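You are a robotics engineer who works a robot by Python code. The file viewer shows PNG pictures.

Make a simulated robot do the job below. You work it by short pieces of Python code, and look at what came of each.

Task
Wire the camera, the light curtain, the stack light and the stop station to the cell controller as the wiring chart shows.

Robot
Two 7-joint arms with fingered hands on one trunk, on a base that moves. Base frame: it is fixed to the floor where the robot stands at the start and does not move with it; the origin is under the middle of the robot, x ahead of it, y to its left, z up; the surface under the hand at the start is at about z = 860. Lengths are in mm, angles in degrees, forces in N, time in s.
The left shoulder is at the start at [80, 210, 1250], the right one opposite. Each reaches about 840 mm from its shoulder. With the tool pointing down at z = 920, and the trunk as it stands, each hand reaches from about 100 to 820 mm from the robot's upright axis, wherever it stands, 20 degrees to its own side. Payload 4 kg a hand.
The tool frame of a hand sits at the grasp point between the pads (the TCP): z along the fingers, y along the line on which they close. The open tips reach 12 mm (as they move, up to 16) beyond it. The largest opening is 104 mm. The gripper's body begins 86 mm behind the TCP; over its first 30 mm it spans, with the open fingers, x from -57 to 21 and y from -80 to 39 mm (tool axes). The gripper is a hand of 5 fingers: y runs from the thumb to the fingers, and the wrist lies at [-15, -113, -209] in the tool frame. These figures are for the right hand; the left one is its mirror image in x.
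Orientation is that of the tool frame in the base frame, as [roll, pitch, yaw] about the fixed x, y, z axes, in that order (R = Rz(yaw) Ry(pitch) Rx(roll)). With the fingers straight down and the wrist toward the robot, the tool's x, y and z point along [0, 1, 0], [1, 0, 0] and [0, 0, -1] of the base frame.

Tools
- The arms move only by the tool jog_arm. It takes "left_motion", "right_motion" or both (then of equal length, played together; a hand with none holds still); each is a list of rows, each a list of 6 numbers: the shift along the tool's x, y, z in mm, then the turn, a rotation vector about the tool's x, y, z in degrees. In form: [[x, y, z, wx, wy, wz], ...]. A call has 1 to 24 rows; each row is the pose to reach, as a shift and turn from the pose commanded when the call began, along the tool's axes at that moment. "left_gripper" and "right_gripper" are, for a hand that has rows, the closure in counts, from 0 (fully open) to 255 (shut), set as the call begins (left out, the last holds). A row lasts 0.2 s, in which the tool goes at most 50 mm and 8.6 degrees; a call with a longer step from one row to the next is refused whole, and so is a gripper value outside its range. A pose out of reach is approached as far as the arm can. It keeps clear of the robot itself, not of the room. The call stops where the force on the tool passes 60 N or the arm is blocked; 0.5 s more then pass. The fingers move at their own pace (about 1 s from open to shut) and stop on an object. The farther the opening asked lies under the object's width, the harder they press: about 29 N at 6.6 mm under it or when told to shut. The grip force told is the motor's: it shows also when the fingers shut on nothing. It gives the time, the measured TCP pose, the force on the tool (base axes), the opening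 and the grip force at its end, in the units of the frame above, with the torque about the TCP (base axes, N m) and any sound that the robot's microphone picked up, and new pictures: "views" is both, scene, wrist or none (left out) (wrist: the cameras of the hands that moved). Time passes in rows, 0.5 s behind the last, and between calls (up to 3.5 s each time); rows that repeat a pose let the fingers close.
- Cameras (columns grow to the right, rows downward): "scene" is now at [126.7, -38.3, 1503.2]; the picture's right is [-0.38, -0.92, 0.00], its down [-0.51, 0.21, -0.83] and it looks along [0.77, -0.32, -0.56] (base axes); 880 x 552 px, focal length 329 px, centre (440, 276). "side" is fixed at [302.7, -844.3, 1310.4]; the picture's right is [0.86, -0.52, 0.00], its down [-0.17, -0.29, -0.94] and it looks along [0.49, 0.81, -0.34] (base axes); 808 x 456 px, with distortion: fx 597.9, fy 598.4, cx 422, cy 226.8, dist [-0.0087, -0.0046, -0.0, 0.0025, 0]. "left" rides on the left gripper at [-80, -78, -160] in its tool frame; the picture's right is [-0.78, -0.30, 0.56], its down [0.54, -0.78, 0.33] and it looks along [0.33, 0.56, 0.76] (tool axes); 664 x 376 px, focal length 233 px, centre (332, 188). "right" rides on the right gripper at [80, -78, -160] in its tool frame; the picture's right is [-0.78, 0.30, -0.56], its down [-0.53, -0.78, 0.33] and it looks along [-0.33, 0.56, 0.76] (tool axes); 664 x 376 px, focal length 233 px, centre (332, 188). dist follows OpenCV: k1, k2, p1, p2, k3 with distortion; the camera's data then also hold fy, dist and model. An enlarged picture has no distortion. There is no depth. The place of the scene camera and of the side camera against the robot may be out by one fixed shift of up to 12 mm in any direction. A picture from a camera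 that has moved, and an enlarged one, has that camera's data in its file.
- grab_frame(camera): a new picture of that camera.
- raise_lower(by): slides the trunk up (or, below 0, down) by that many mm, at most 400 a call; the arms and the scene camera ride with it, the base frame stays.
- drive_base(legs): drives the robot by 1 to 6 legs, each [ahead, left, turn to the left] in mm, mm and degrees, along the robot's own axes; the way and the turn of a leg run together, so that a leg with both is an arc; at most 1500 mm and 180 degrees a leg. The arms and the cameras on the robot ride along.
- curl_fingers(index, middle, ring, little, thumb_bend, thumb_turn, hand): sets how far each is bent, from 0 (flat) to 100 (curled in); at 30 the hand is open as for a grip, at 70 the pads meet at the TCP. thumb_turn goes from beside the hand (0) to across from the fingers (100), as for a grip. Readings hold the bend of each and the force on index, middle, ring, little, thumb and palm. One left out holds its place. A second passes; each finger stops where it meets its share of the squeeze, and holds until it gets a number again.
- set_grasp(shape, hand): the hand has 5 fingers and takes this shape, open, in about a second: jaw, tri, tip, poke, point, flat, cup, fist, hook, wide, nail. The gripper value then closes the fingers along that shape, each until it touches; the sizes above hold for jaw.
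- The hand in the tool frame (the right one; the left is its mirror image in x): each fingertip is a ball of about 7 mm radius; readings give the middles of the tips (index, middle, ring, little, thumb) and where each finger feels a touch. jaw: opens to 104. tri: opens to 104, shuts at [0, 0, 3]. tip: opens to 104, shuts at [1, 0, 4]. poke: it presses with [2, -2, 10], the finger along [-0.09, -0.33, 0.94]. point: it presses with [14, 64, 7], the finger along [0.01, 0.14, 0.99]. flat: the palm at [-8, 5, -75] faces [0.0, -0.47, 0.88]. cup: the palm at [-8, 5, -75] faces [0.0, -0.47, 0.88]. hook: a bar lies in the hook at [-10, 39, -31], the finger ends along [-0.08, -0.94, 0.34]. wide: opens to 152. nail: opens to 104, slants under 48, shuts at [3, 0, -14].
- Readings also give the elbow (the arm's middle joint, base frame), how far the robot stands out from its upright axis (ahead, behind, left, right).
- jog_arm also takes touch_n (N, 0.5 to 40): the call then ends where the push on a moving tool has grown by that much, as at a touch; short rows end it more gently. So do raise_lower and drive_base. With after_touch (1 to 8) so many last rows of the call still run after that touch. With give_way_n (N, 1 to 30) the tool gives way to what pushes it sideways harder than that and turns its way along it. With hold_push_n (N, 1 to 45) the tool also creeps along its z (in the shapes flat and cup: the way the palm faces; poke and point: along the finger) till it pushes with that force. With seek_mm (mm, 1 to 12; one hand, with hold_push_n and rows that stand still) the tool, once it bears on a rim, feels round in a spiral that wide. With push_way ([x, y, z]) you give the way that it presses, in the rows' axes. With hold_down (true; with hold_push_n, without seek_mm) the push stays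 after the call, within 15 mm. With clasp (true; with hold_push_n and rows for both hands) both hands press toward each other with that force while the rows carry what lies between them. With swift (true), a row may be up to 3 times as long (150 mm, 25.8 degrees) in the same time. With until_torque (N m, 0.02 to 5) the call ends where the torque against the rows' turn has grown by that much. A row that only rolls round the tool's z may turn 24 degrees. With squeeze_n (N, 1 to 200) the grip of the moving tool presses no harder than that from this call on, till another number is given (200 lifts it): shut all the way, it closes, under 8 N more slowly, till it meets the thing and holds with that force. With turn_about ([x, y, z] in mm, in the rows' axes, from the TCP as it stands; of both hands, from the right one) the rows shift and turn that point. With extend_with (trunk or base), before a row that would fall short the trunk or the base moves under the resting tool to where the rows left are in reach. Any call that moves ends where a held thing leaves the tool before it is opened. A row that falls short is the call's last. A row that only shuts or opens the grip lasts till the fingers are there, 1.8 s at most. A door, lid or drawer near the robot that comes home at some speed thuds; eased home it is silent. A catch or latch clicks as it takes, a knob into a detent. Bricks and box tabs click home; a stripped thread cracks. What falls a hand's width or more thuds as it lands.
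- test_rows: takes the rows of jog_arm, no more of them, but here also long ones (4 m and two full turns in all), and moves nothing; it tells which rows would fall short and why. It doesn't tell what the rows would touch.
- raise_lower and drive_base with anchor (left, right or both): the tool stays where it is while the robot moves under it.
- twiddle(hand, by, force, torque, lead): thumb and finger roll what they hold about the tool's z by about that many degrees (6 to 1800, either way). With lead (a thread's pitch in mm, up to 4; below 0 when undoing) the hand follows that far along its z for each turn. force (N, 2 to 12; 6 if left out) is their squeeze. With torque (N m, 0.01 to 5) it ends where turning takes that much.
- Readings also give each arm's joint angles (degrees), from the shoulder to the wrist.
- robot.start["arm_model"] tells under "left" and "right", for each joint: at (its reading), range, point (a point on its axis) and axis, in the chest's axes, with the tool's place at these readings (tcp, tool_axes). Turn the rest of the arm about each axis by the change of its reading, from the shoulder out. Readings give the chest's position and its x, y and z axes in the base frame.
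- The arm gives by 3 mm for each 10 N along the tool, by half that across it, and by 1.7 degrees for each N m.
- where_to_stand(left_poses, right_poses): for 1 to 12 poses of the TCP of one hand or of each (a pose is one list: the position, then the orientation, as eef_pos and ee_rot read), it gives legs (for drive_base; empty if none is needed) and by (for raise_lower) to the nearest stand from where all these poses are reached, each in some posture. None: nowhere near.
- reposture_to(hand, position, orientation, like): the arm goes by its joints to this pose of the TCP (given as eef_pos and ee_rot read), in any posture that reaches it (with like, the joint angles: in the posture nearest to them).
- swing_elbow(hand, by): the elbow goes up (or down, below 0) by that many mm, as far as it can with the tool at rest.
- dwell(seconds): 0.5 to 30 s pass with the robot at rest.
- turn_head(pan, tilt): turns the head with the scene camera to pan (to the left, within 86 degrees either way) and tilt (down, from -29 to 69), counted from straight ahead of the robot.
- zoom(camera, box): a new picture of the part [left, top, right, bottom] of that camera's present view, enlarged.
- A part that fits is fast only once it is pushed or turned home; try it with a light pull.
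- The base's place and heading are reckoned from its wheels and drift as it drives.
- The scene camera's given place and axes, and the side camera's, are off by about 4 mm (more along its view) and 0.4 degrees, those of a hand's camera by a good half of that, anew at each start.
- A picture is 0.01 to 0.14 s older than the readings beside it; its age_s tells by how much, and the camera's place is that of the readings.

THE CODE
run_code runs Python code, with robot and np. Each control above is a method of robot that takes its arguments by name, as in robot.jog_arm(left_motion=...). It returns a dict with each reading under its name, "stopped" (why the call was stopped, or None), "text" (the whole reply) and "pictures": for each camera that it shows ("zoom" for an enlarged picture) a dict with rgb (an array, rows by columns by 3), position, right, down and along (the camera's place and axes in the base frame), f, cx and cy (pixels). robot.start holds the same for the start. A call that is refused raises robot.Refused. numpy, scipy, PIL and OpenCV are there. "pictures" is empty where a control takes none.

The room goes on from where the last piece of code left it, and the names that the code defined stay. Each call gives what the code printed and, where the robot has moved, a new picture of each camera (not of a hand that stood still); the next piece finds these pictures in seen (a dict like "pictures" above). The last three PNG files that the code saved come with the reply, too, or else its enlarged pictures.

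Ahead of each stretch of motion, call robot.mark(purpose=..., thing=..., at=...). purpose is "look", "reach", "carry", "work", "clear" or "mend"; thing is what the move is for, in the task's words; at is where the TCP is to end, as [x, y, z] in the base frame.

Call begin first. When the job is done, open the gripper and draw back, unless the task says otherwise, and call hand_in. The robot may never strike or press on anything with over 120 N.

Request:
begin()

```text
The code runs in /workdir/runs/start0.
t: 0.0
left_eef_pos: [540.4, 242.8, 1215.8]
left_ee_rot: [-180.0, 0.1, 90.0]
left_contact_force: [0.5, 0.1, 0.0]
left_ft_torque: [-0.01, 0.02, 0.01]
left_finger_gap: 103.7
left_grip_force: 0.0
left_shape: jaw
left_bend: [30.0, 30.0, 30.0, 30.0, 30.0, 97.0]
left_finger forces: [0.1, 0.1, 0.1, 0.0, 0.1, 0.0]
left_fingertips: [[-6.1, 57.8, 3.2], [11.1, 59.6, 4.1], [28.3, 59.5, 0.2], [42.5, 57.4, -19.2], [-0.5, -58.9, 2.5]]
left_joint angles: [40.5, 83.4, -41.6, 92.0, 55.6, -108.1, 29.7]
left_elbow: [296.9, 411.5, 1202.3]
right_eef_pos: [514.3, -303.6, 1216.7]
right_ee_rot: [-179.9, 0.0, 89.9]
right_contact_force: [-0.7, -0.1, -0.1]
right_ft_torque: [0.01, 0.0, -0.02]
right_finger_gap: 103.6
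right_grip_force: 0.1
right_shape: jaw
right_bend: [30.0, 30.0, 30.0, 30.0, 30.0, 97.0]
right_finger forces: [0.0, 0.0, 0.0, 0.0, 0.0, 0.0]
right_fingertips: [[6.1, 57.1, 2.4], [-10.2, 59.1, 4.0], [-27.5, 58.3, 0.0], [-42.1, 56.6, -18.5], [0.6, -57.8, 1.9]]
right_joint angles: [43.0, 76.9, -29.5, 94.1, 50.0, -115.5, 17.6]
right_elbow: [280.8, -413.3, 1166.3]
trunk travel left (down, up): [-625.0, 215.0]
robot x, y, heading: [1.4, -0.6, -0.3]
stands out: [616.0, 270.0, 489.0, 486.0]
chest position: [3.5, -0.9, 1249.6]
chest axes: [[1.0, 0.0, -0.0029], [0.0, 1.0, 0.0001], [0.0029, -0.0001, 1.0]]
head pan, tilt: [-22.4, 33.6]
at 0 s; pictures: scene, right, left, side
```

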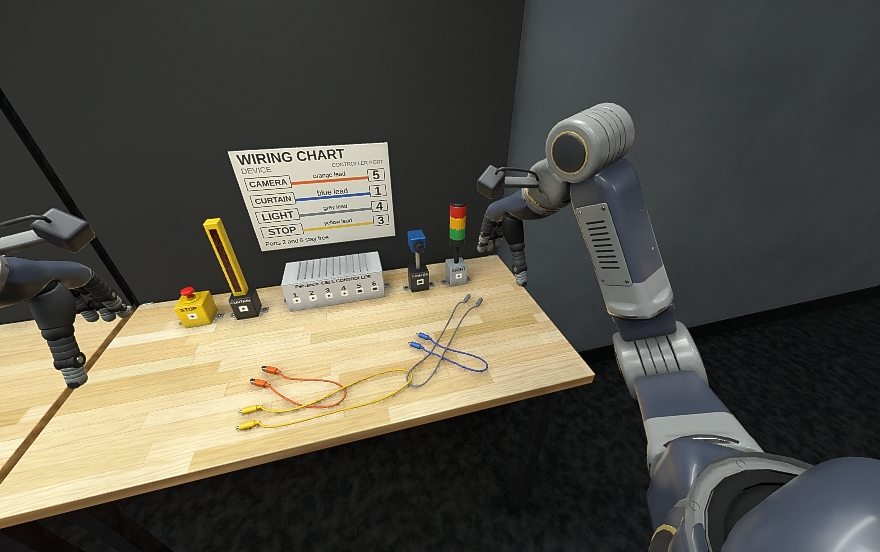

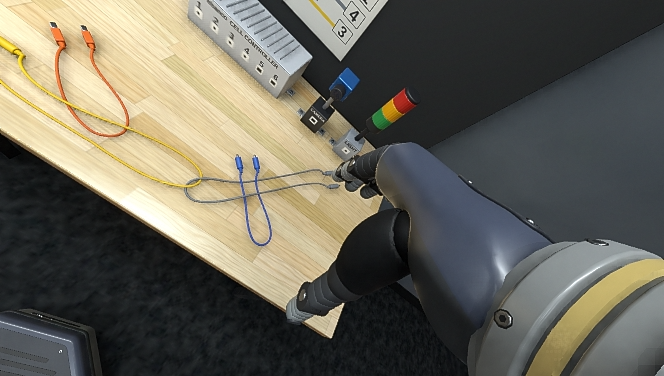

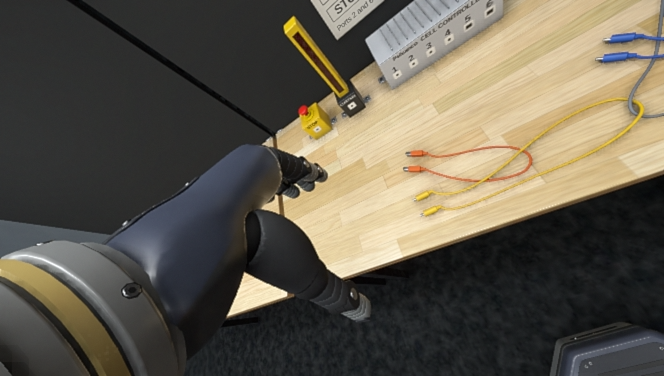

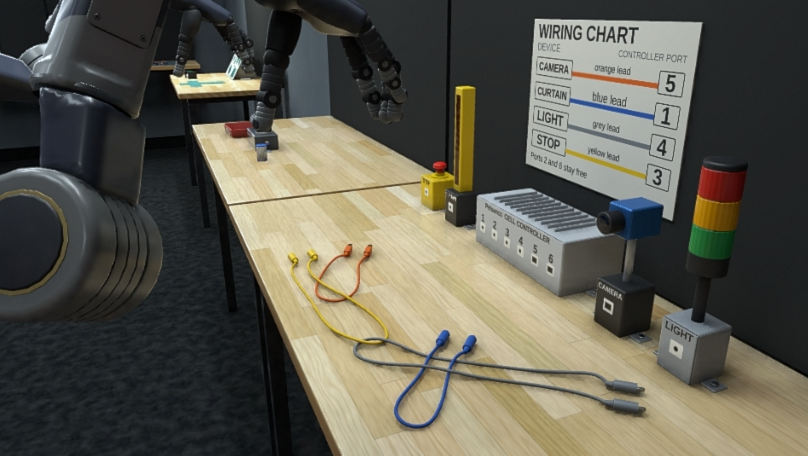

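```python
import numpy as np, cv2
from PIL import Image
print(robot.start.keys())
for k,v in robot.start['pictures'].items():
    print(k, {a:(b if a!='rgb' else b.shape) for a,b in v.items()})
print(robot.start['arm_model'])
def save(p,name): Image.fromarray(np.asarray(p['rgb']).astype(np.uint8)).save(name)
z1=robot.zoom(camera='scene',box=[220,130,410,260]); 
z2=robot.zoom(camera='scene',box=[275,240,395,320]); 
z3=robot.zoom(camera='side',box=[465,175,635,305]); 
print(z1.keys(), z1['text'])
print({a:(b if a!='rgb' else b.shape) for a,b in z1['pictures']['zoom'].items()})
```

```text
dict_keys(['stopped', 'text', 't', 'left_eef_pos', 'left_ee_rot', 'left_contact_force', 'left_ft_torque', 'left_finger_gap', 'left_grip_force', 'left_shape', 'left_bend', 'left_finger forces', 'left_fingertips', 'left_joint angles', 'left_elbow', 'right_eef_pos', 'right_ee_rot', 'right_contact_force', 'right_ft_torque', 'right_finger_gap', 'right_grip_force', 'right_shape', 'right_bend', 'right_finger forces', 'right_fingertips', 'right_joint angles', 'right_elbow', 'trunk travel left (down, up)', 'robot x, y, heading', 'stands out', 'chest position', 'chest axes', 'head pan, tilt', 'pictures', 'arm_model'])
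scene {'position': array([ 126.7,  -38.3, 1503.2]), 'right': array([-0.3812, -0.9245,  0.001 ]), 'down': array([-0.5142,  0.2111, -0.8313]), 'along': array([ 0.7683, -0.3174, -0.5558]), 'f': 328.8, 'cx': 440.0, 'cy': 276.0, 'age_s': 0.028, 'rgb': (552, 880, 3)}
right {'position': array([ 436.3, -223.2, 1377.8]), 'right': array([ 0.2961, -0.7759,  0.5571]), 'down': array([-0.7778, -0.5343, -0.3309]), 'along': array([ 0.5544, -0.3353, -0.7617]), 'f': 232.6, 'cx': 332.0, 'cy': 188.0, 'age_s': 0.023, 'rgb': (376, 664, 3)}
left {'position': array([ 463. ,  164.3, 1375. ]), 'right': array([-0.2962, -0.7758, -0.5572]), 'down': array([-0.7777,  0.5346, -0.3308]), 'along': array([ 0.5545,  0.3354, -0.7617]), 'f': 232.6, 'cx': 332.0, 'cy': 188.0, 'age_s': 0.025, 'rgb': (376, 664, 3)}
side {'position': array([ 302.7, -844.3, 1310.4]), 'right': array([ 0.8567, -0.5159,  0.    ]), 'down': array([-0.1743, -0.2895, -0.9412]), 'along': array([ 0.4855,  0.8063, -0.3379]), 'f': 597.9, 'cx': 422.0, 'cy': 226.8, 'fy': 598.4, 'dist': array([-0.0087, -0.0046, -0.    ,  0.0025,  0.    ]), 'model': 'radial', 'age_s': 0.025, 'rgb': (456, 808, 3)}
{'left': {'at': [40.46, 83.4, -41.59, 91.97, 55.55, -108.12, 29.72], 'range': [[-107.0, 107.0], [-66.0, 124.0], [-147.0, 147.0], [2.0, 147.0], [-164.0, 164.0], [-115.0, 115.0], [-172.0, 172.0]], 'point': [[76.2, 210.2, 70.3], [76.4, 210.2, 0.3], [144.4, 268.2, -9.9], [293.3, 412.5, -48.4], [322.8, 354.7, 25.1], [418.2, 258.6, 177.7], [460.6, 258.6, 122.0]], 'axis': [[-0.0029, 0.0001, 1.0], [0.6489, -0.7609, 0.002], [-0.7562, -0.6446, 0.1127], [0.4292, -0.6186, -0.6581], [-0.4676, 0.4712, -0.7479], [-0.3945, -0.8684, -0.3005], [-0.6063, 0.0003, 0.7952]], 'slides': [False, False, False, False, False, False, False], 'tcp': [532.8, 243.5, -30.9], 'tool_axes':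 [[0.0003, 1.0, -0.0002], [1.0, -0.0003, 0.0057], [0.0057, -0.0002, -1.0]]}, 'right': {'at': [43.01, 76.94, -29.46, 94.14, 49.98, -115.48, 17.58], 'range': [[-107.0, 107.0], [-66.0, 124.0], [-147.0, 147.0], [2.0, 147.0], [-164.0, 164.0], [-115.0, 115.0], [-172.0, 172.0]], 'point': [[76.2, -209.8, 70.3], [76.4, -209.8, 0.3], [140.5, -269.6, -19.8], [280.7, -413.7, -83.8], [306.5, -374.6, 2.4], [393.1, -318.9, 178.5], [435.5, -318.9, 122.8]], 'axis': [[0.0029, -0.0001, -1.0], [-0.6821, -0.7312, -0.0019], [0.713, -0.6645, -0.2238], [-0.5141, -0.7124, 0.4777], [0.4242, 0.2729, 0.8635], [0.2404, -0.9532, 0.1832], [0.6057, -0.0002, -0.7957]], 'slides': [False, False, False, False, False, False, False], 'tcp': [507.5, -304.0, -30.2], 'tool_axes': [[-0.0001, 1.0, -0.0003], [1.0, 0.0001, 0.0049], [0.0049, -0.0003, -1.0]]}}
dict_keys(['stopped', 'text', '4.25 times; it has an f, cx and cy of its own', 'pictures']) 4.25 times; it has an f, cx and cy of its own
{'position': array([ 126.7,  -38.3, 1503.2]), 'right': array([-0.3812, -0.9245,  0.001 ]), 'down': array([-0.5142,  0.2111, -0.8313]), 'along': array([ 0.7683, -0.3174, -0.5558]), 'f': 1396.0, 'cx': 970.8, 'cy': 619.9, 'age_s': 0.028, 'rgb': (552, 880, 3)}
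at 0 s; pictures: 002_zoom.png, 003_zoom.png, 004_zoom.png
```

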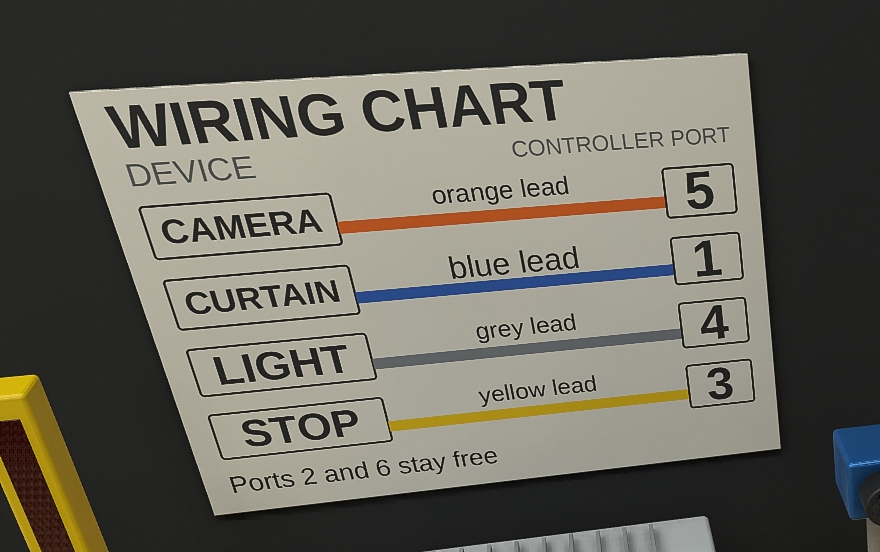

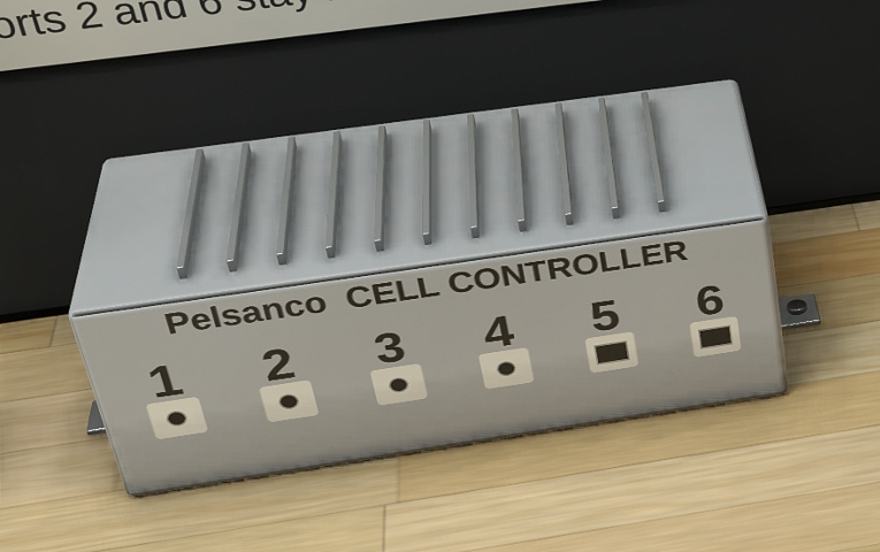

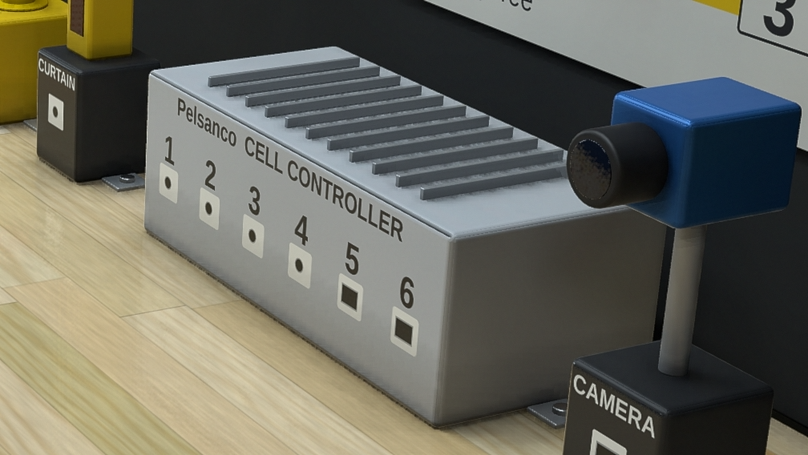

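```python
Z={}
Z['ctrl_scene']=z2['pictures']['zoom']; Z['ctrl_side']=z3['pictures']['zoom']
def zoom(cam,box,name=None):
    p=robot.zoom(camera=cam,box=box)['pictures']['zoom']
    if name: Z[name]=p
    return p
zoom('scene',[225,355,355,440],'oy_scene')
zoom('scene',[395,285,525,395],'bg_scene')
zoom('side',[275,230,405,310],'oy_side')
```

```text
at 0 s; pictures: 005_zoom.png, 006_zoom.png, 007_zoom.png
```

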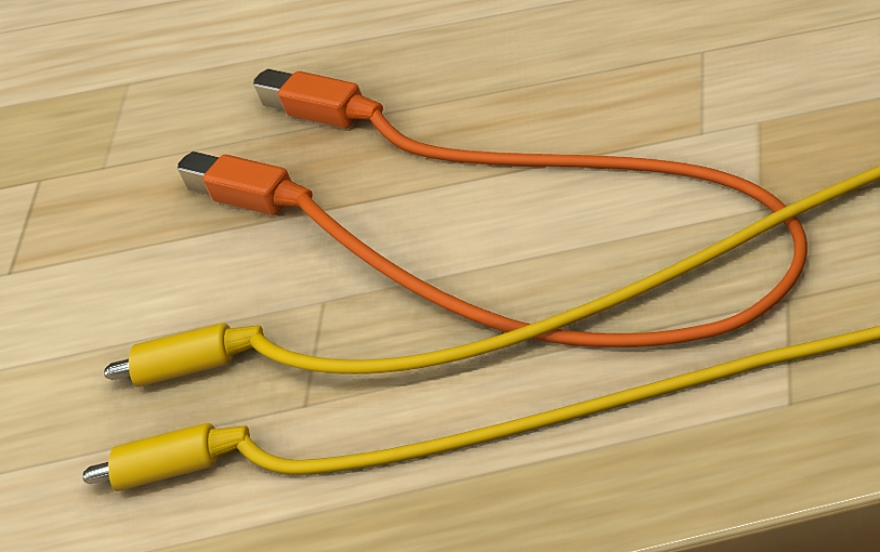

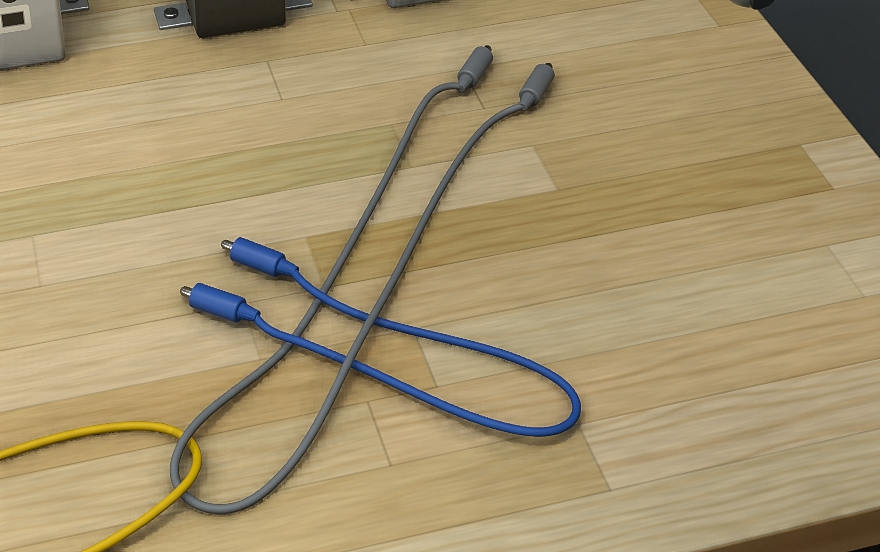

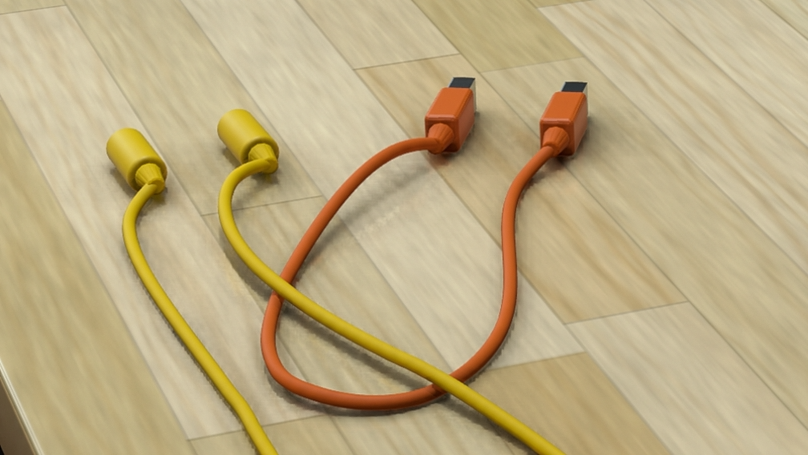

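```python
zoom('side',[385,315,510,385],'b_side')
zoom('side',[550,360,680,430],'g_side')
zoom('side',[580,270,750,400],'cl_side')
```

```text
at 0 s; pictures: 008_zoom.png, 009_zoom.png, 010_zoom.png
```

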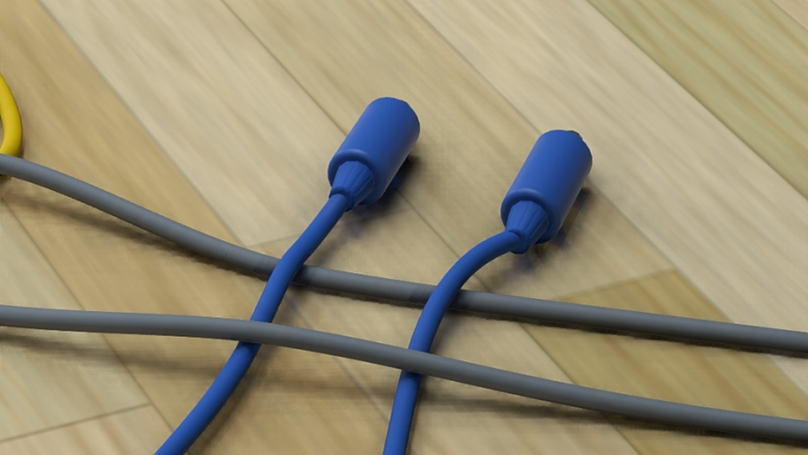

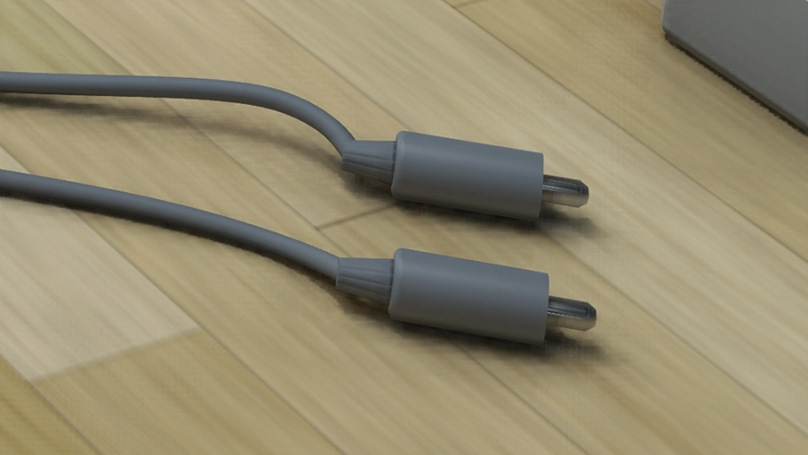

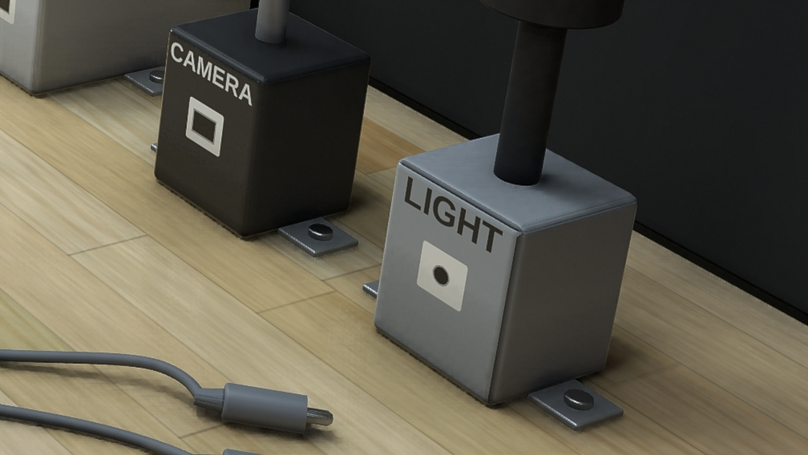

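```python
zoom('scene',[165,270,275,340],'sc_scene')
zoom('scene',[385,245,485,305],'cl_scene')
zoom('side',[405,160,525,235],'sc_side')
```

```text
at 0 s; pictures: 011_zoom.png, 012_zoom.png, 013_zoom.png
```

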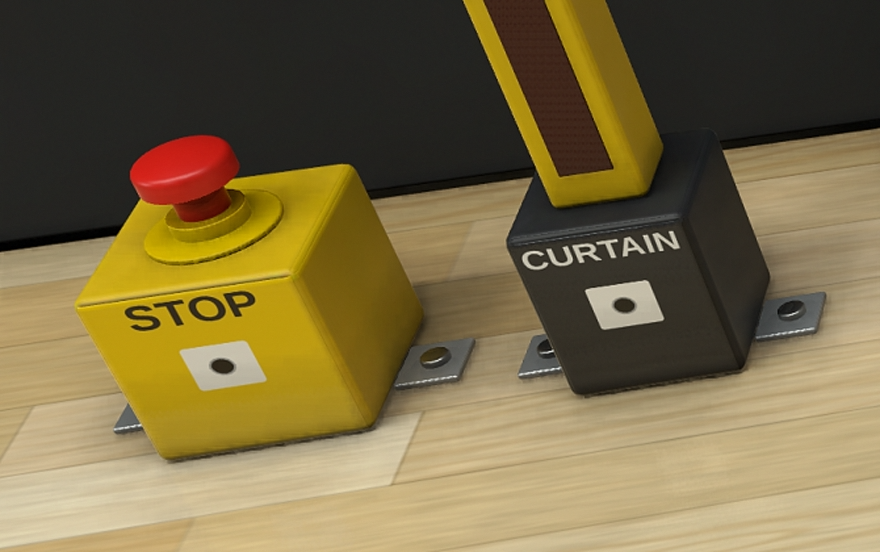

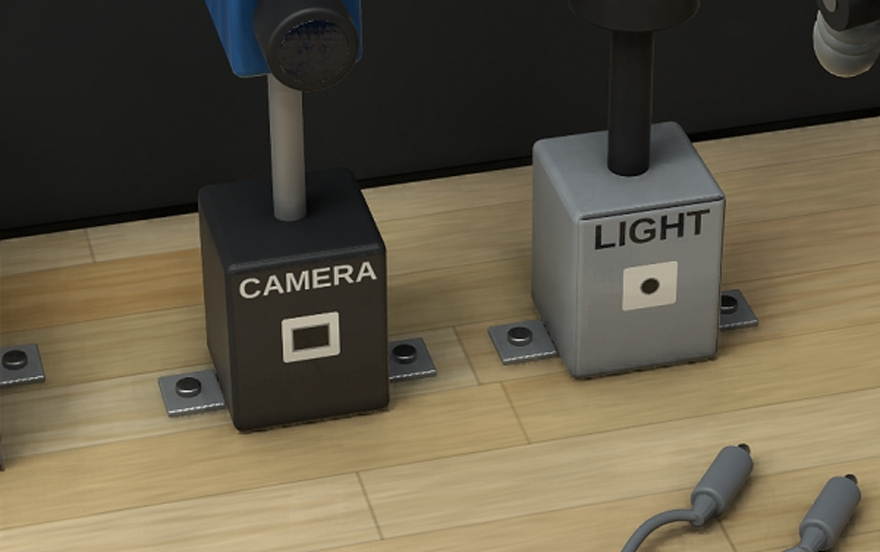

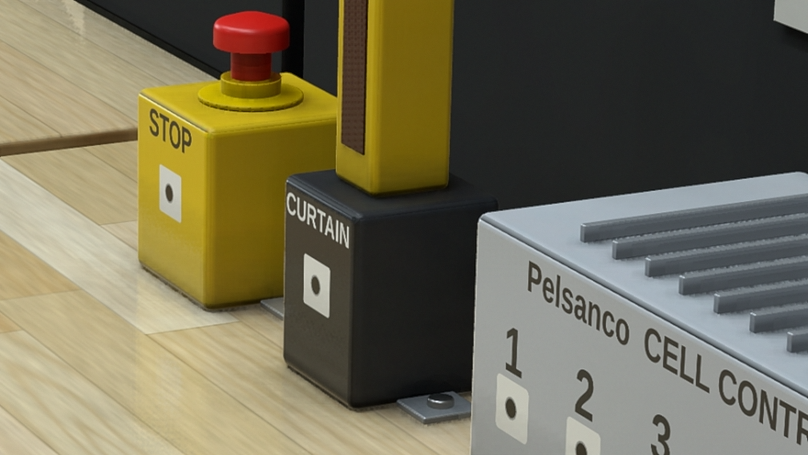

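```python
zoom('right',[180,0,300,100],'ctrl_right')
zoom('right',[290,90,400,200],'cl_right')
zoom('right',[215,140,345,215],'bg_right')
```

```text
at 0 s; pictures: 014_zoom.png, 015_zoom.png, 016_zoom.png
```

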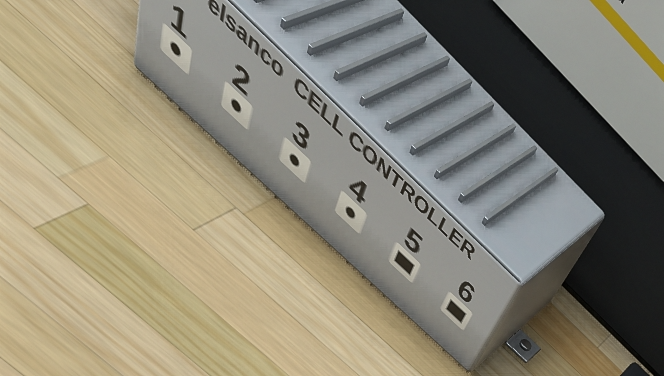

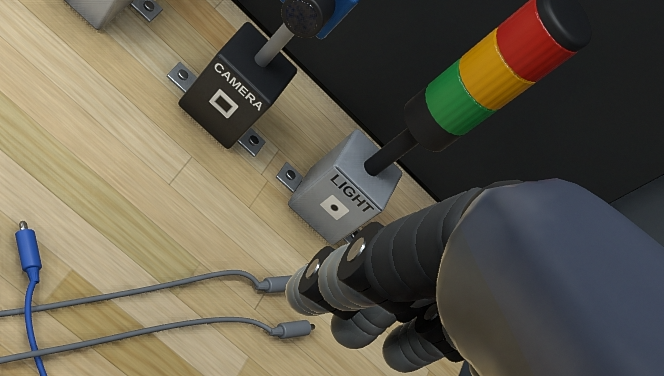

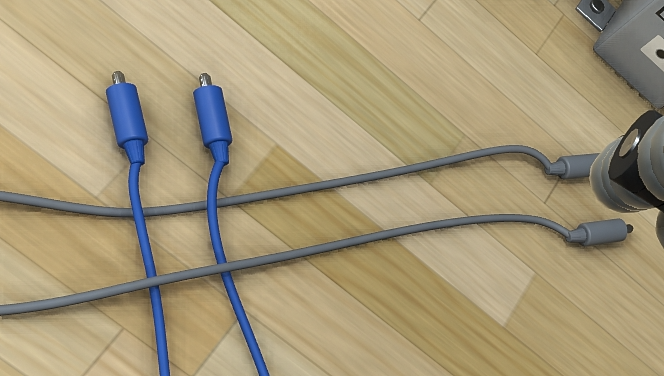

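```python
zoom('left',[365,0,510,95],'ctrl_left')
zoom('left',[280,80,390,150],'sc_left')
zoom('left',[380,140,510,225],'oy_left')
```

```text
at 0 s; pictures: 017_zoom.png, 018_zoom.png, 019_zoom.png
```

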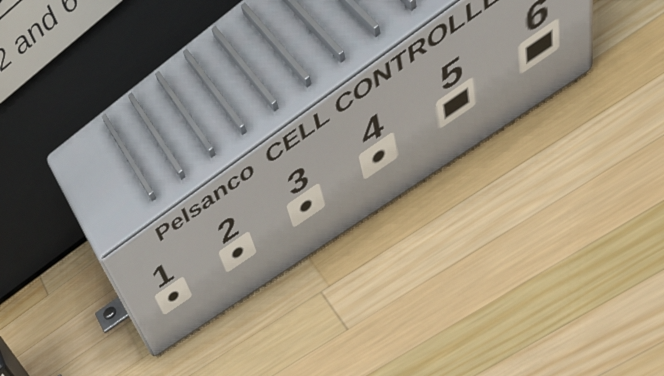

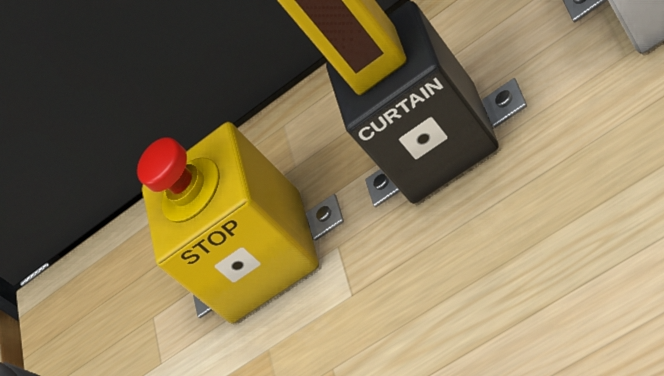

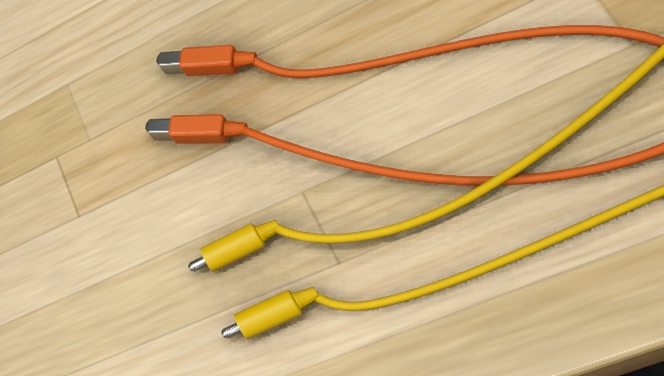

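```python
from scipy.optimize import least_squares
from scipy.spatial.transform import Rotation as Rot
def ray(p,u,v):
    d=p['along']+p['right']*(u-p['cx'])/p['f']+p['down']*(v-p['cy'])/p.get('fy',p['f'])
    return np.array(p['position'],float), d/np.linalg.norm(d)
def proj(p,X):
    d=np.asarray(X,float)-p['position']
    z=d@p['along']
    return np.stack([p['cx']+p['f']*(d@p['right'])/z, p['cy']+p.get('fy',p['f'])*(d@p['down'])/z],-1)
def tri(obs):
    A=np.zeros((3,3));b=np.zeros(3)
    for p,u,v in obs:
        o,d=ray(p,u,v); M=np.eye(3)-np.outer(d,d); A+=M;b+=M@o
    X=np.linalg.solve(A,b)
    res=[np.linalg.norm(np.cross(X-ray(p,u,v)[0],ray(p,u,v)[1])) for p,u,v in obs]
    return X,np.round(res,1)
def onz(p,u,v,z):
    o,d=ray(p,u,v); return o+d*(z-o[2])/d[2]
def blob(p,u,v,r=14):
    g=np.asarray(p['rgb']).astype(float).mean(2)
    u0,v0=int(round(u)),int(round(v))
    sub=g[max(v0-r,0):v0+r+1,max(u0-r,0):u0+r+1]
    c=g[v0-1:v0+2,u0-1:u0+2].mean(); hi=np.percentile(sub,85)
    m=(sub<(c+hi)/2).astype(np.uint8)
    n,l=cv2.connectedComponents(m,connectivity=4)
    k=l[v0-max(v0-r,0),u0-max(u0-r,0)]
    ys,xs=np.nonzero(l==k)
    return xs.mean()+max(u0-r,0)+0.5, ys.mean()+max(v0-r,0)+0.5, len(xs)
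O={
 'p1':[('ctrl_scene',177,418),('ctrl_side',168,183),('ctrl_right',176,49),('ctrl_left',173,296),('sc_side',511,408)],
 'p2':[('ctrl_scene',289,401),('ctrl_side',209,209),('ctrl_right',236,104),('ctrl_left',238,252)],
 'p3':[('ctrl_scene',399,385),('ctrl_side',252,236),('ctrl_right',295,160),('ctrl_left',306,206)],
 'p4':[('ctrl_scene',506,369),('ctrl_side',299,265),('ctrl_right',351,212),('ctrl_left',378,156)],
 'p5':[('ctrl_scene',612,352),('ctrl_side',349,297),('ctrl_right',404,263),('ctrl_left',456,103)],
 'p6':[('ctrl_scene',715,337),('ctrl_side',403,330),('ctrl_right',456,311),('ctrl_left',539,46)],
 'stop':[('sc_scene',223,366),('sc_side',169,193),('sc_left',237,265)],
 'curt':[('sc_scene',624,305),('sc_side',316,285),('sc_left',423,138)],
 'cam':[('cl_scene',311,337),('cl_side',204,126),('cl_right',223,103)],
 'light':[('cl_scene',650,286),('cl_side',441,275),('cl_right',334,208)],
}
OB={}
for k,l in O.items():
    OB[k]=[]
    for n,u,v in l:
        b=blob(Z[n],u,v,r=24 if k in('p5','p6','cam') else 14)
        OB[k].append((n,b[0],b[1]))
        print(k,n,u,v,np.round(b,1))
    print(k,*tri([(Z[n],u,v) for n,u,v in OB[k]]))
```

```text
p1 ctrl_scene 177 418 [176.8 418.7 180. ]
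p1 ctrl_side 168 183 [168.  182.8  56. ]
p1 ctrl_right 176 49 [175.5  49.1  78. ]
p1 ctrl_left 173 296 [173.4 296.5  68. ]
p1 sc_side 511 408 [510.9 408.5 168. ]
p1 [995.73575644  68.68665322 900.09334616] [9.1 0.2 3.6 6.  0.2]
p2 ctrl_scene 289 401 [288.7 401.6 176. ]
p2 ctrl_side 209 209 [208.7 208.5  62. ]
p2 ctrl_right 236 104 [236.2 105.9  77. ]
p2 ctrl_left 238 252 [237.6 252.8  75. ]
p2 [990.43759982  23.09169007 899.67502075] [8.9 0.4 3.7 5.7]
p3 ctrl_scene 399 385 [398.6 385.  167. ]
p3 ctrl_side 252 236 [252.3 236.   66. ]
p3 ctrl_right 295 160 [294.4 160.2  73. ]
p3 ctrl_left 306 206 [305.8 206.1  81. ]
p3 [984.94461986 -22.59521774 899.43443144] [8.7 0.5 3.7 5.4]
p4 ctrl_scene 506 369 [506.3 368.6 167. ]
p4 ctrl_side 299 265 [299.  265.4  75. ]
p4 ctrl_right 351 212 [350.4 212.6  70. ]
p4 ctrl_left 378 156 [378.6 156.4  91. ]
p4 [979.30144528 -68.36538445 899.28232879] [8.4 0.6 3.7 5.1]
p5 ctrl_scene 612 352 [611.9 352.7 533. ]
p5 ctrl_side 349 297 [349.4 297.1 279. ]
p5 ctrl_right 404 263 [404.3 262.9 206. ]
p5 ctrl_left 456 103 [456.2 103.5 343. ]
p5 [ 973.74817807 -114.19239789  899.07966473] [8.1 0.7 3.6 4.9]
p6 ctrl_scene 715 337 [715.5 337.1 524. ]
p6 ctrl_side 403 330 [403.7 331.3 307. ]
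p6 ctrl_right 456 311 [456.  311.3 197. ]
p6 ctrl_left 539 46 [539.5  46.7 382. ]
p6 [ 968.01662655 -160.04937069  898.94954942] [7.7 0.7 3.6 4.5]
stop sc_scene 223 366 [222.6 366.5 279. ]
stop sc_side 169 193 [169.4 193.4  96. ]
stop sc_left 237 265 [237.4 265.7  76. ]
stop [1029.60663764  339.83521202  901.68230256] [9.  1.5 8. ]
curt sc_scene 624 305 [624.4 305.5 260. ]
curt sc_side 316 285 [315.6 285.4 129. ]
curt sc_left 423 138 [423.3 139.   97. ]
curt [1014.65322342  211.74383372  900.60623518] [8.7 1.8 7.4]
cam cl_scene 311 337 [311.  337.6 788. ]
cam cl_side 204 126 [203.9 126.5 461. ]
cam cl_right 223 103 [223.5 104.  129. ]
cam [ 946.14181968 -306.19305629  901.81050008] [3.9 1.1 4.5]
light cl_scene 650 286 [650.  286.2 219. ]
light cl_side 441 275 [441.  275.8 203. ]
light cl_right 334 208 [334.4 207.9  34. ]
light [ 930.478076   -435.37323761  901.20219379] [3.3 0.7 3.7]
at 0 s; pictures: none, as the robot has not moved
```

```python
zoom('scene',[385,360,435,395],'yg_cross')
zoom('left',[395,143,445,180],'o_left')
zoom('side',[335,238,385,266],'o_side')
```

```text
at 0 s; pictures: 020_zoom.png, 021_zoom.png, 022_zoom.png
```

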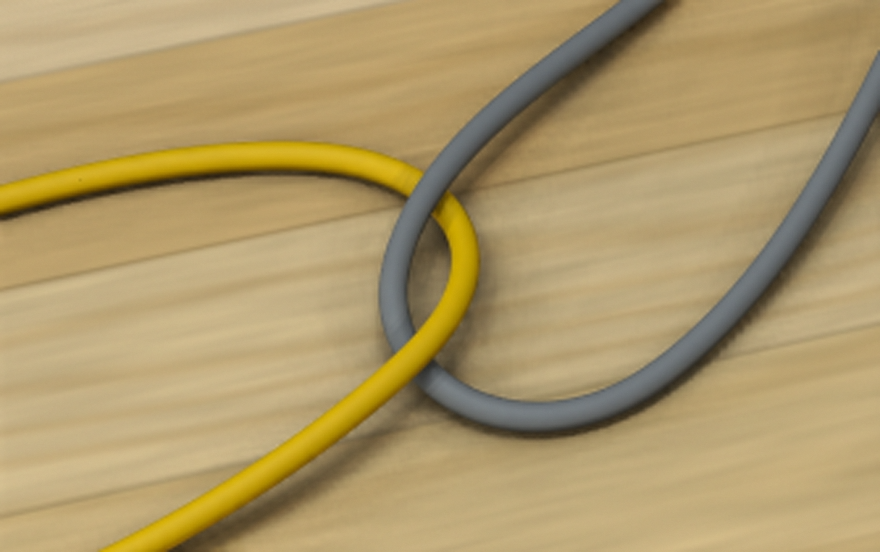

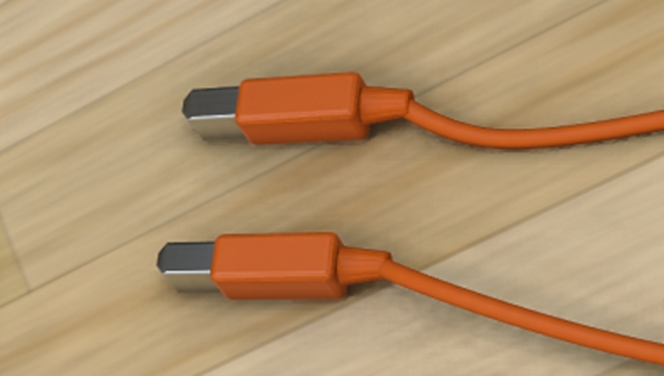

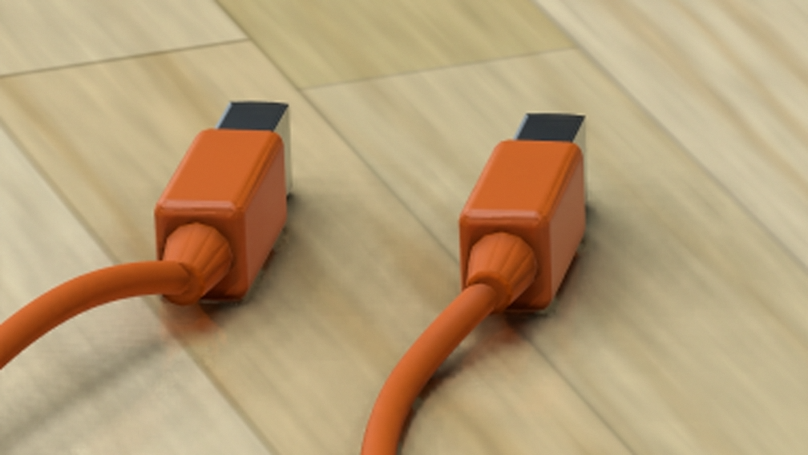

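```python
zoom('scene',[245,360,295,392],'o_scene')
zoom('scene',[350,278,385,300],'p56_scene')
zoom('side',[593,293,628,318],'camport_side')
for n in ['o_side','o_left','o_scene','p56_scene']: print(n,Z[n]['f'],Z[n]['cx'],Z[n]['cy'])
```

```text
o_side 8998.9 1337.6 -151.4
o_left 2363.8 -562.3 457.3
o_scene 5260.4 3160.0 -1324.0
p56_scene 5260.4 1600.0 68.0
at 0 s; pictures: 023_zoom.png, 024_zoom.png, 025_zoom.png
```

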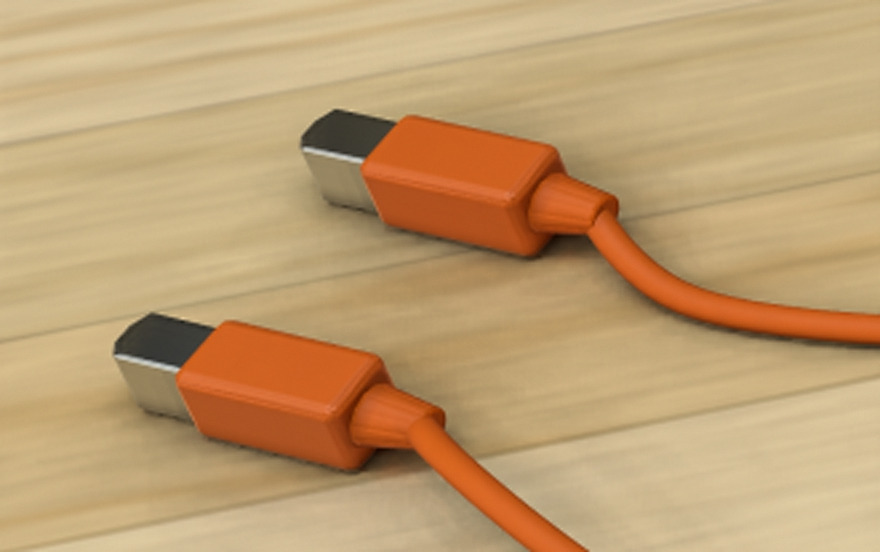

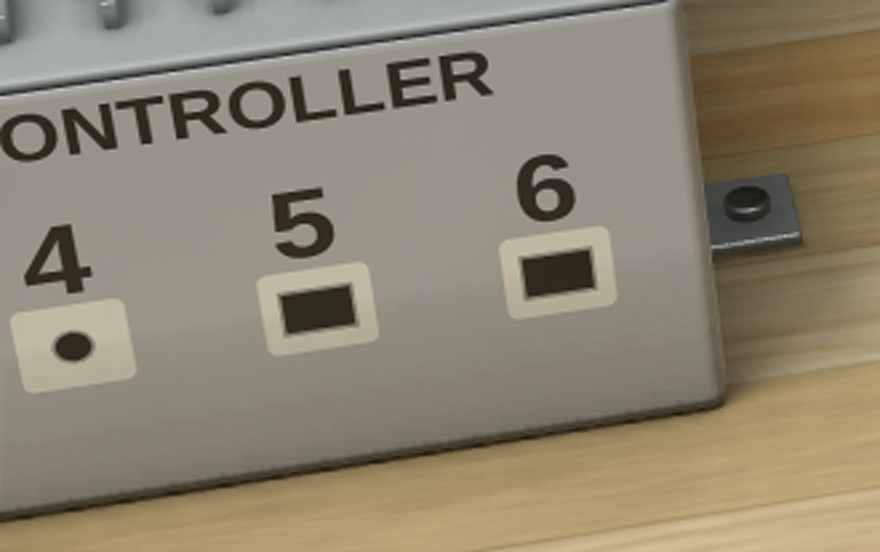

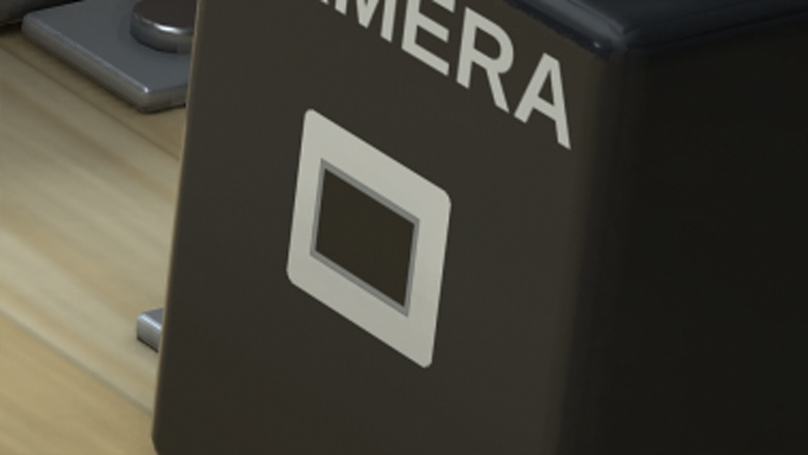

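```python
# extra points: plug pin tips / boot ends, screws
E={
 'oA_boot':[('oy_scene',378,109),('oy_side',553,147),('oy_left',254,59)],
 'oB_boot':[('oy_scene',306,197),('oy_side',436,145),('oy_left',245,129)],
 'yA_boot':[('oy_scene',258,336),('oy_side',268,164),('oy_left',275,229)],
 'yB_boot':[('oy_scene',245,436),('oy_side',156,186),('oy_left',314,296)],
 'bA_boot':[('bg_scene',295,271),('b_side',517,241),('bg_right',221,162)],
 'bB_boot':[('bg_scene',256,316),('b_side',341,199),('bg_right',137,162)],
 'gA_boot':[('bg_scene',462,87),('g_side',345,159),('bg_right',548,169)],
 'gB_boot':[('bg_scene',524,106),('g_side',338,272),('bg_right',570,237)],
 'scr_camR':[('cl_scene',403,350),('cl_side',320,230),('cl_right',254,140)],
 'scr_lightR':[('cl_scene',727,301),('cl_side',579,397)],
 'scr_lightL':[('cl_scene',519,333),('cl_right',290,174)],
 'scr_camL':[('cl_scene',188,385),('cl_right',183,73)],
 'scr_ctrlR':[('cl_scene',14,358),('cl_right',151,7),('ctrl_right',525,344),('ctrl_side',561,407)],
 'scr_curtR':[('sc_scene',791,308),('sc_side',440,399),('sc_left',503,97)],
 'scr_stopR':[('sc_scene',434,355),('sc_left',324,213)],
}
ALL=dict(OB); ALL.update(E)
cams=['scene','side','left','right']
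def camof(n): return n.split('_')[-1]
def adj(p,c):
    R=Rot.from_rotvec(np.radians(c[3:6])).as_matrix()
    q=dict(p); q['position']=np.asarray(p['position'])+c[:3]
    for a in('right','down','along'): q[a]=R@np.asarray(p[a])
    return q
keys=list(ALL)
X0=np.array([tri([(Z[n],u,v) for n,u,v in ALL[k]])[0] for k in keys])
def resid(x,shared=True):
    C=x[:24].reshape(4,6); sh=x[24:30].reshape(2,3); X=x[30:].reshape(-1,3); r=[]
    if shared: r+=list((sh[0]-sh[1])/0.01)
    for i,k in enumerate(keys):
        for n,u,v in ALL[k]:
            ci=cams.index(camof(n)); c=C[ci].copy()
            if ci<2: c[:3]+=sh[ci]
            s=0.4 if k in OB else 2.0
            r+=list((proj(adj(Z[n],c),X[i])-[u,v])/s)
    for ci in range(4):
        sp,sr=(2.6,0.25) if ci<2 else (1.5,0.15)
        r+=list(C[ci,:3]/sp)+list(C[ci,3:]/sr)
    r+=list(sh.ravel()/(8 if shared else 5.5))
    zs=X[:10,2]; r+=list((zs-zs.mean())/0.1)
    return np.array(r)
for shared in (False,True):
    s=least_squares(resid,np.r_[np.zeros(30),X0.ravel()],args=(shared,))
    print(shared,s.cost); print(np.round(s.x[:24].reshape(4,6),2),np.round(s.x[24:30],1))
    XX=s.x[30:].reshape(-1,3)
    for k,x in zip(keys,XX): print(k,np.round(x,1))
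P=dict(zip(keys,XX)); BA=s.x.copy()
CC={c:BA[:24].reshape(4,6)[i].copy() for i,c in enumerate(cams)}
CC['scene'][:3]+=BA[24:27]; CC['side'][:3]+=BA[27:30]
ZA={n:adj(p,CC[camof(n)]) for n,p in Z.items() if camof(n) in cams}
```

```text
False 11.446870964357629
[[-2.15  2.46  0.68 -0.07 -0.01 -0.02]
 [-0.74  0.63  0.23 -0.08  0.04 -0.15]
 [-0.25 -0.82  0.03 -0.05  0.06  0.01]
 [ 1.22 -0.21 -0.33  0.06 -0.06  0.09]] [-9.6 11.   3.  -3.3  2.8  1. ]
p1 [996.6  73.4 898.1]
p2 [990.8  27.5 898.1]
p3 [985.  -18.4 898.1]
p4 [979.2 -64.4 898.1]
p5 [ 973.4 -110.4  898.1]
p6 [ 967.5 -156.4  898.1]
stop [1031.3  347.9  898.1]
curt [1014.9  218.3  898.1]
cam [ 949.  -301.5  898. ]
light [ 932.5 -431.6  898.1]
oA_boot [759.5 128.9 866.3]
oB_boot [727.2 153.1 865.6]
yA_boot [672.2 167.6 865.2]
yB_boot [633.8 170.2 864.9]
bA_boot [ 725.5 -251.9  864.5]
bB_boot [ 700.5 -220.5  866.5]
gA_boot [ 835.8 -406.3  864.2]
gB_boot [ 803.9 -433.6  865.6]
scr_camR [ 974.1 -347.1  863.5]
scr_lightR [ 956.5 -478.   864.1]
scr_lightL [ 963.1 -391.1  867.5]
scr_camL [ 983.3 -262.8  864.3]
scr_ctrlR [1026.4 -206.7  863.6]
scr_curtR [1039.7  172.3  863.4]
scr_stopR [1055.6  294.7  867. ]
True 11.646647598420396
[[-3.15  2.98  0.77 -0.06  0.01 -0.07]
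 [ 1.82 -0.63 -0.29 -0.09  0.03 -0.23]
 [-0.53 -1.56  0.18 -0.05  0.06 -0.06]
 [ 0.97  0.78 -0.34  0.12 -0.05  0.09]] [-6.3 11.1  2.3 -6.3 11.1  2.3]
p1 [992.1  72.6 901.9]
p2 [986.3  27.1 901.9]
p3 [980.5 -18.5 901.9]
p4 [974.7 -64.1 901.9]
p5 [ 968.9 -109.8  901.9]
p6 [ 963.  -155.5  901.9]
stop [1026.8  344.9  901.9]
curt [1010.4  216.4  901.9]
cam [ 944.5 -299.4  901.8]
light [ 927.9 -428.5  901.9]
oA_boot [756.9 128.  870.4]
oB_boot [724.9 152.  869.6]
yA_boot [670.3 166.5 869.3]
yB_boot [632.2 169.1 869. ]
bA_boot [ 722.6 -250.   868.7]
bB_boot [ 697.9 -218.9  870.7]
gA_boot [ 832.  -403.2  868.2]
gB_boot [ 800.4 -430.3  869.6]
scr_camR [ 969.4 -344.7  867.5]
scr_lightR [ 951.8 -474.5  868.1]
scr_lightL [ 958.2 -388.1  871.7]
scr_camL [ 978.4 -261.   868.4]
scr_ctrlR [1021.4 -205.4  867.6]
scr_curtR [1035.   170.7  867.4]
scr_stopR [1050.8  292.1  871.1]
at 0 s; pictures: none, as the robot has not moved
```

```python
def onplane(p,u,v,X0,n):
    o,d=ray(p,u,v); return o+d*((X0-o)@n)/(d@n)
row=P['p1']-P['p6']; row[2]=0; row/=np.linalg.norm(row); N=np.array([row[1],-row[0],0]); print('normal',N,np.degrees(np.arctan2(N[1],N[0])))
def face(name,pts,X0):
    for u,v in pts:
        X=onplane(ZA[name],u,v,X0,N)-X0; print((u,v),np.round([X@row,X[2]],2))
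print('p5 dark'); face('p56_scene',[(280,294),(351,286),(355,324),(286,334)],P['p5'])
print('p4 dark'); face('p56_scene',[(54,348),(93,345),(73,331),(74,361)],P['p4'])
print('cam dark'); face('camport_side',[(326,168),(414,222),(405,306),(316,251)],P['cam'])
print('cam grey'); face('camport_side',[(321,157),(420,217),(409,317),(309,255)],P['cam'])
print('cam white'); face('camport_side',[(305,106),(452,195),(431,372),(286,275)],P['cam'])
print('ctrl corners'); face('ctrl_scene',[(72,314),(766,217),(786,392),(130,496)],P['p3'])
print('cam box'); face('cl_scene',[(228,268),(385,249),(389,407),(237,432)],P['cam'])
print('light box'); face('cl_scene',[(579,217),(724,199),(718,356),(575,378)],P['light'])
print('stop box'); face('sc_scene',[(77,305),(296,275),(374,428),(165,461)],P['stop'])
print('curt box'); face('sc_scene',[(507,245),(683,218),(746,371),(576,395)],P['curt'])
# orange B shell corners
for nm,ob in {
 'B shell front top near':[('o_scene',116,354),('o_left',164,272),('o_side',231,102)],
 'B shell front top far':[('o_scene',150,314),('o_left',164,243),('o_side',289,104)],
 'A shell front top near':[('o_scene',303,147),('o_left',189,117),('o_side',527,114)],
 'A shell front top far':[('o_scene',335,110),('o_left',191,90),('o_side',585,116)],
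 }.items():
    print(nm,*tri([(ZA[n],u,v) for n,u,v in ob]))
```

```text
normal [ 0.9919539  -0.12659961  0.        ] -7.273140897979519
p5 dark
(280, 294) [6.62 5.05]
(351, 286) [-6.75  4.42]
(355, 324) [-6.35 -4.63]
(286, 334) [ 6.76 -4.51]
p4 dark
(54, 348) [3.6  0.45]
(93, 345) [-3.56 -0.22]
(73, 331) [-0.44  3.72]
(74, 361) [ 0.45 -3.26]
cam dark
(326, 168) [6.39 4.69]
(414, 222) [-6.41  4.77]
(405, 306) [-6.56 -4.33]
(316, 251) [ 6.44 -4.49]
cam grey
(321, 157) [7.25 5.5 ]
(420, 217) [-7.13  5.66]
(409, 317) [-7.27 -5.19]
(309, 255) [ 7.34 -5.36]
cam white
(305, 106) [10.27  9.71]
(452, 195) [-11.03   9.87]
(431, 372) [-11.1   -9.35]
(286, 275) [10.21 -8.96]
ctrl corners
(72, 314) [119.14  60.25]
(766, 217) [-166.58   59.96]
(786, 392) [-166.61  -36.93]
(130, 496) [119.64 -37.2 ]
cam box
(228, 268) [29.17 35.49]
(385, 249) [-28.42  33.86]
(389, 407) [-28.73 -36.91]
(237, 432) [ 29.27 -37.37]
light box
(579, 217) [28.59 35.54]
(724, 199) [-27.65  34.2 ]
(718, 356) [-28.84 -37.31]
(575, 378) [ 28.65 -37.04]
stop box
(77, 305) [31.47 34.76]
(296, 275) [-35.18  34.01]
(374, 428) [-35.08 -37.22]
(165, 461) [ 32.04 -37.22]
curt box
(507, 245) [27.93 33.71]
(683, 218) [-29.49  34.31]
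(746, 371) [-30.09 -38.02]
(576, 395) [ 27.48 -36.72]
B shell front top near [750.39528651 192.62217606 875.55793636] [0.3 0.4 0.3]
B shell front top far [757.14783052 188.93557546 875.04323364] [0.1 0.4 0.3]
A shell front top near [782.32974333 168.88039321 875.33633185] [0.3 0.5 0.3]
A shell front top far [788.79246992 164.91687469 874.93886241] [0.1 0.3 0.2]
at 0 s; pictures: none, as the robot has not moved
```

```python
S0={c:adj(robot.start['pictures'][c],CC[c]) for c in cams}
TZ=862.
for nm,(u,v) in dict(frontL=(0,519),frontR=(594,375),backR=(500,254),backL=(135,306),seamfront=(0,470)).items(): print(nm,np.round(onz(S0['scene'],u,v,TZ)))
for nm,ob in {'curtain top':[('scene',211,220),('side',465,87),('left',291,20)],'light top':[('scene',458,204),('side',725,160),('right',413,95)],'cam lens':[('scene',417,248),('side',604,222),('right',337,93)],'stop btn':[('scene',187,290),('side',440,163),('left',305,110)],'chart bl':[('scene',261,251),('side',526,163)],'chart br':[('scene',395,236),('side',673,221),('right',339,61)]}.items():
    print(nm,*tri([(S0[n],u,v) for n,u,v in ob]))
def topview(p,z=TZ+3,x0=500,x1=1150,y0=-600,y1=500,s=1.0):
    xs=np.arange(x1,x0,-1/s); ys=np.arange(y1,y0,-1/s)
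    G=np.stack(list(np.meshgrid(xs,ys,indexing='ij'))+[np.full((len(xs),len(ys)),z)],-1)
    uv=proj(p,G).astype(np.float32)-0.5
    im=cv2.remap(np.asarray(p['rgb']).astype(np.uint8),uv[...,0],uv[...,1],cv2.INTER_CUBIC)
    st=100 if s<2.5 else 20
    for x in range(int(np.ceil(x0/st)*st),int(x1),st):
        r=int((x1-x)*s); cv2.line(im,(0,r),(8,r),(255,0,255),1); cv2.putText(im,str(x),(10,r+4),0,0.4,(255,0,255),1)
    for y in range(int(np.ceil(y0/st)*st),int(y1),st):
        c=int((y1-y)*s); cv2.line(im,(c,0),(c,8),(255,0,255),1); cv2.putText(im,str(y),(c-12,20),0,0.4,(255,0,255),1)
    return im
p=zoom('scene',[150,240,550,470],'tab_scene'); 
Image.fromarray(topview(adj(p,CC['scene']))).save('top.png')
save(zoom('side',[230,0,430,160],'hand_side'),'h1.png')
save(zoom('right',[40,10,110,60],'o_right'),'h2.png')
```

```text
frontL [611. 565. 862.]
frontR [ 465. -575.  862.]
backR [1062. -671.  862.]
backL [1212.  543.  862.]
seamfront [717. 616. 862.]
curtain top [1036.05116314  208.00089146 1165.06960696] [4.3 2.  3.9]
light top [ 957.56666274 -431.05991178 1144.53419731] [3.2 3.7 0.7]
cam lens [ 927.86681141 -291.40619298 1035.36184561] [3.9 1.6 4.1]
stop btn [1056.4484019   335.23608975  969.51342365] [3.2 2.8 4.5]
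chart bl [1164.4798163   149.2085697   996.93703686] [0.2 0.2]
chart br [1111.84087865 -268.38344627  994.3600637 ] [1.6 1.7 2.5]
at 0 s; pictures: top.png, h1.png, h2.png
```

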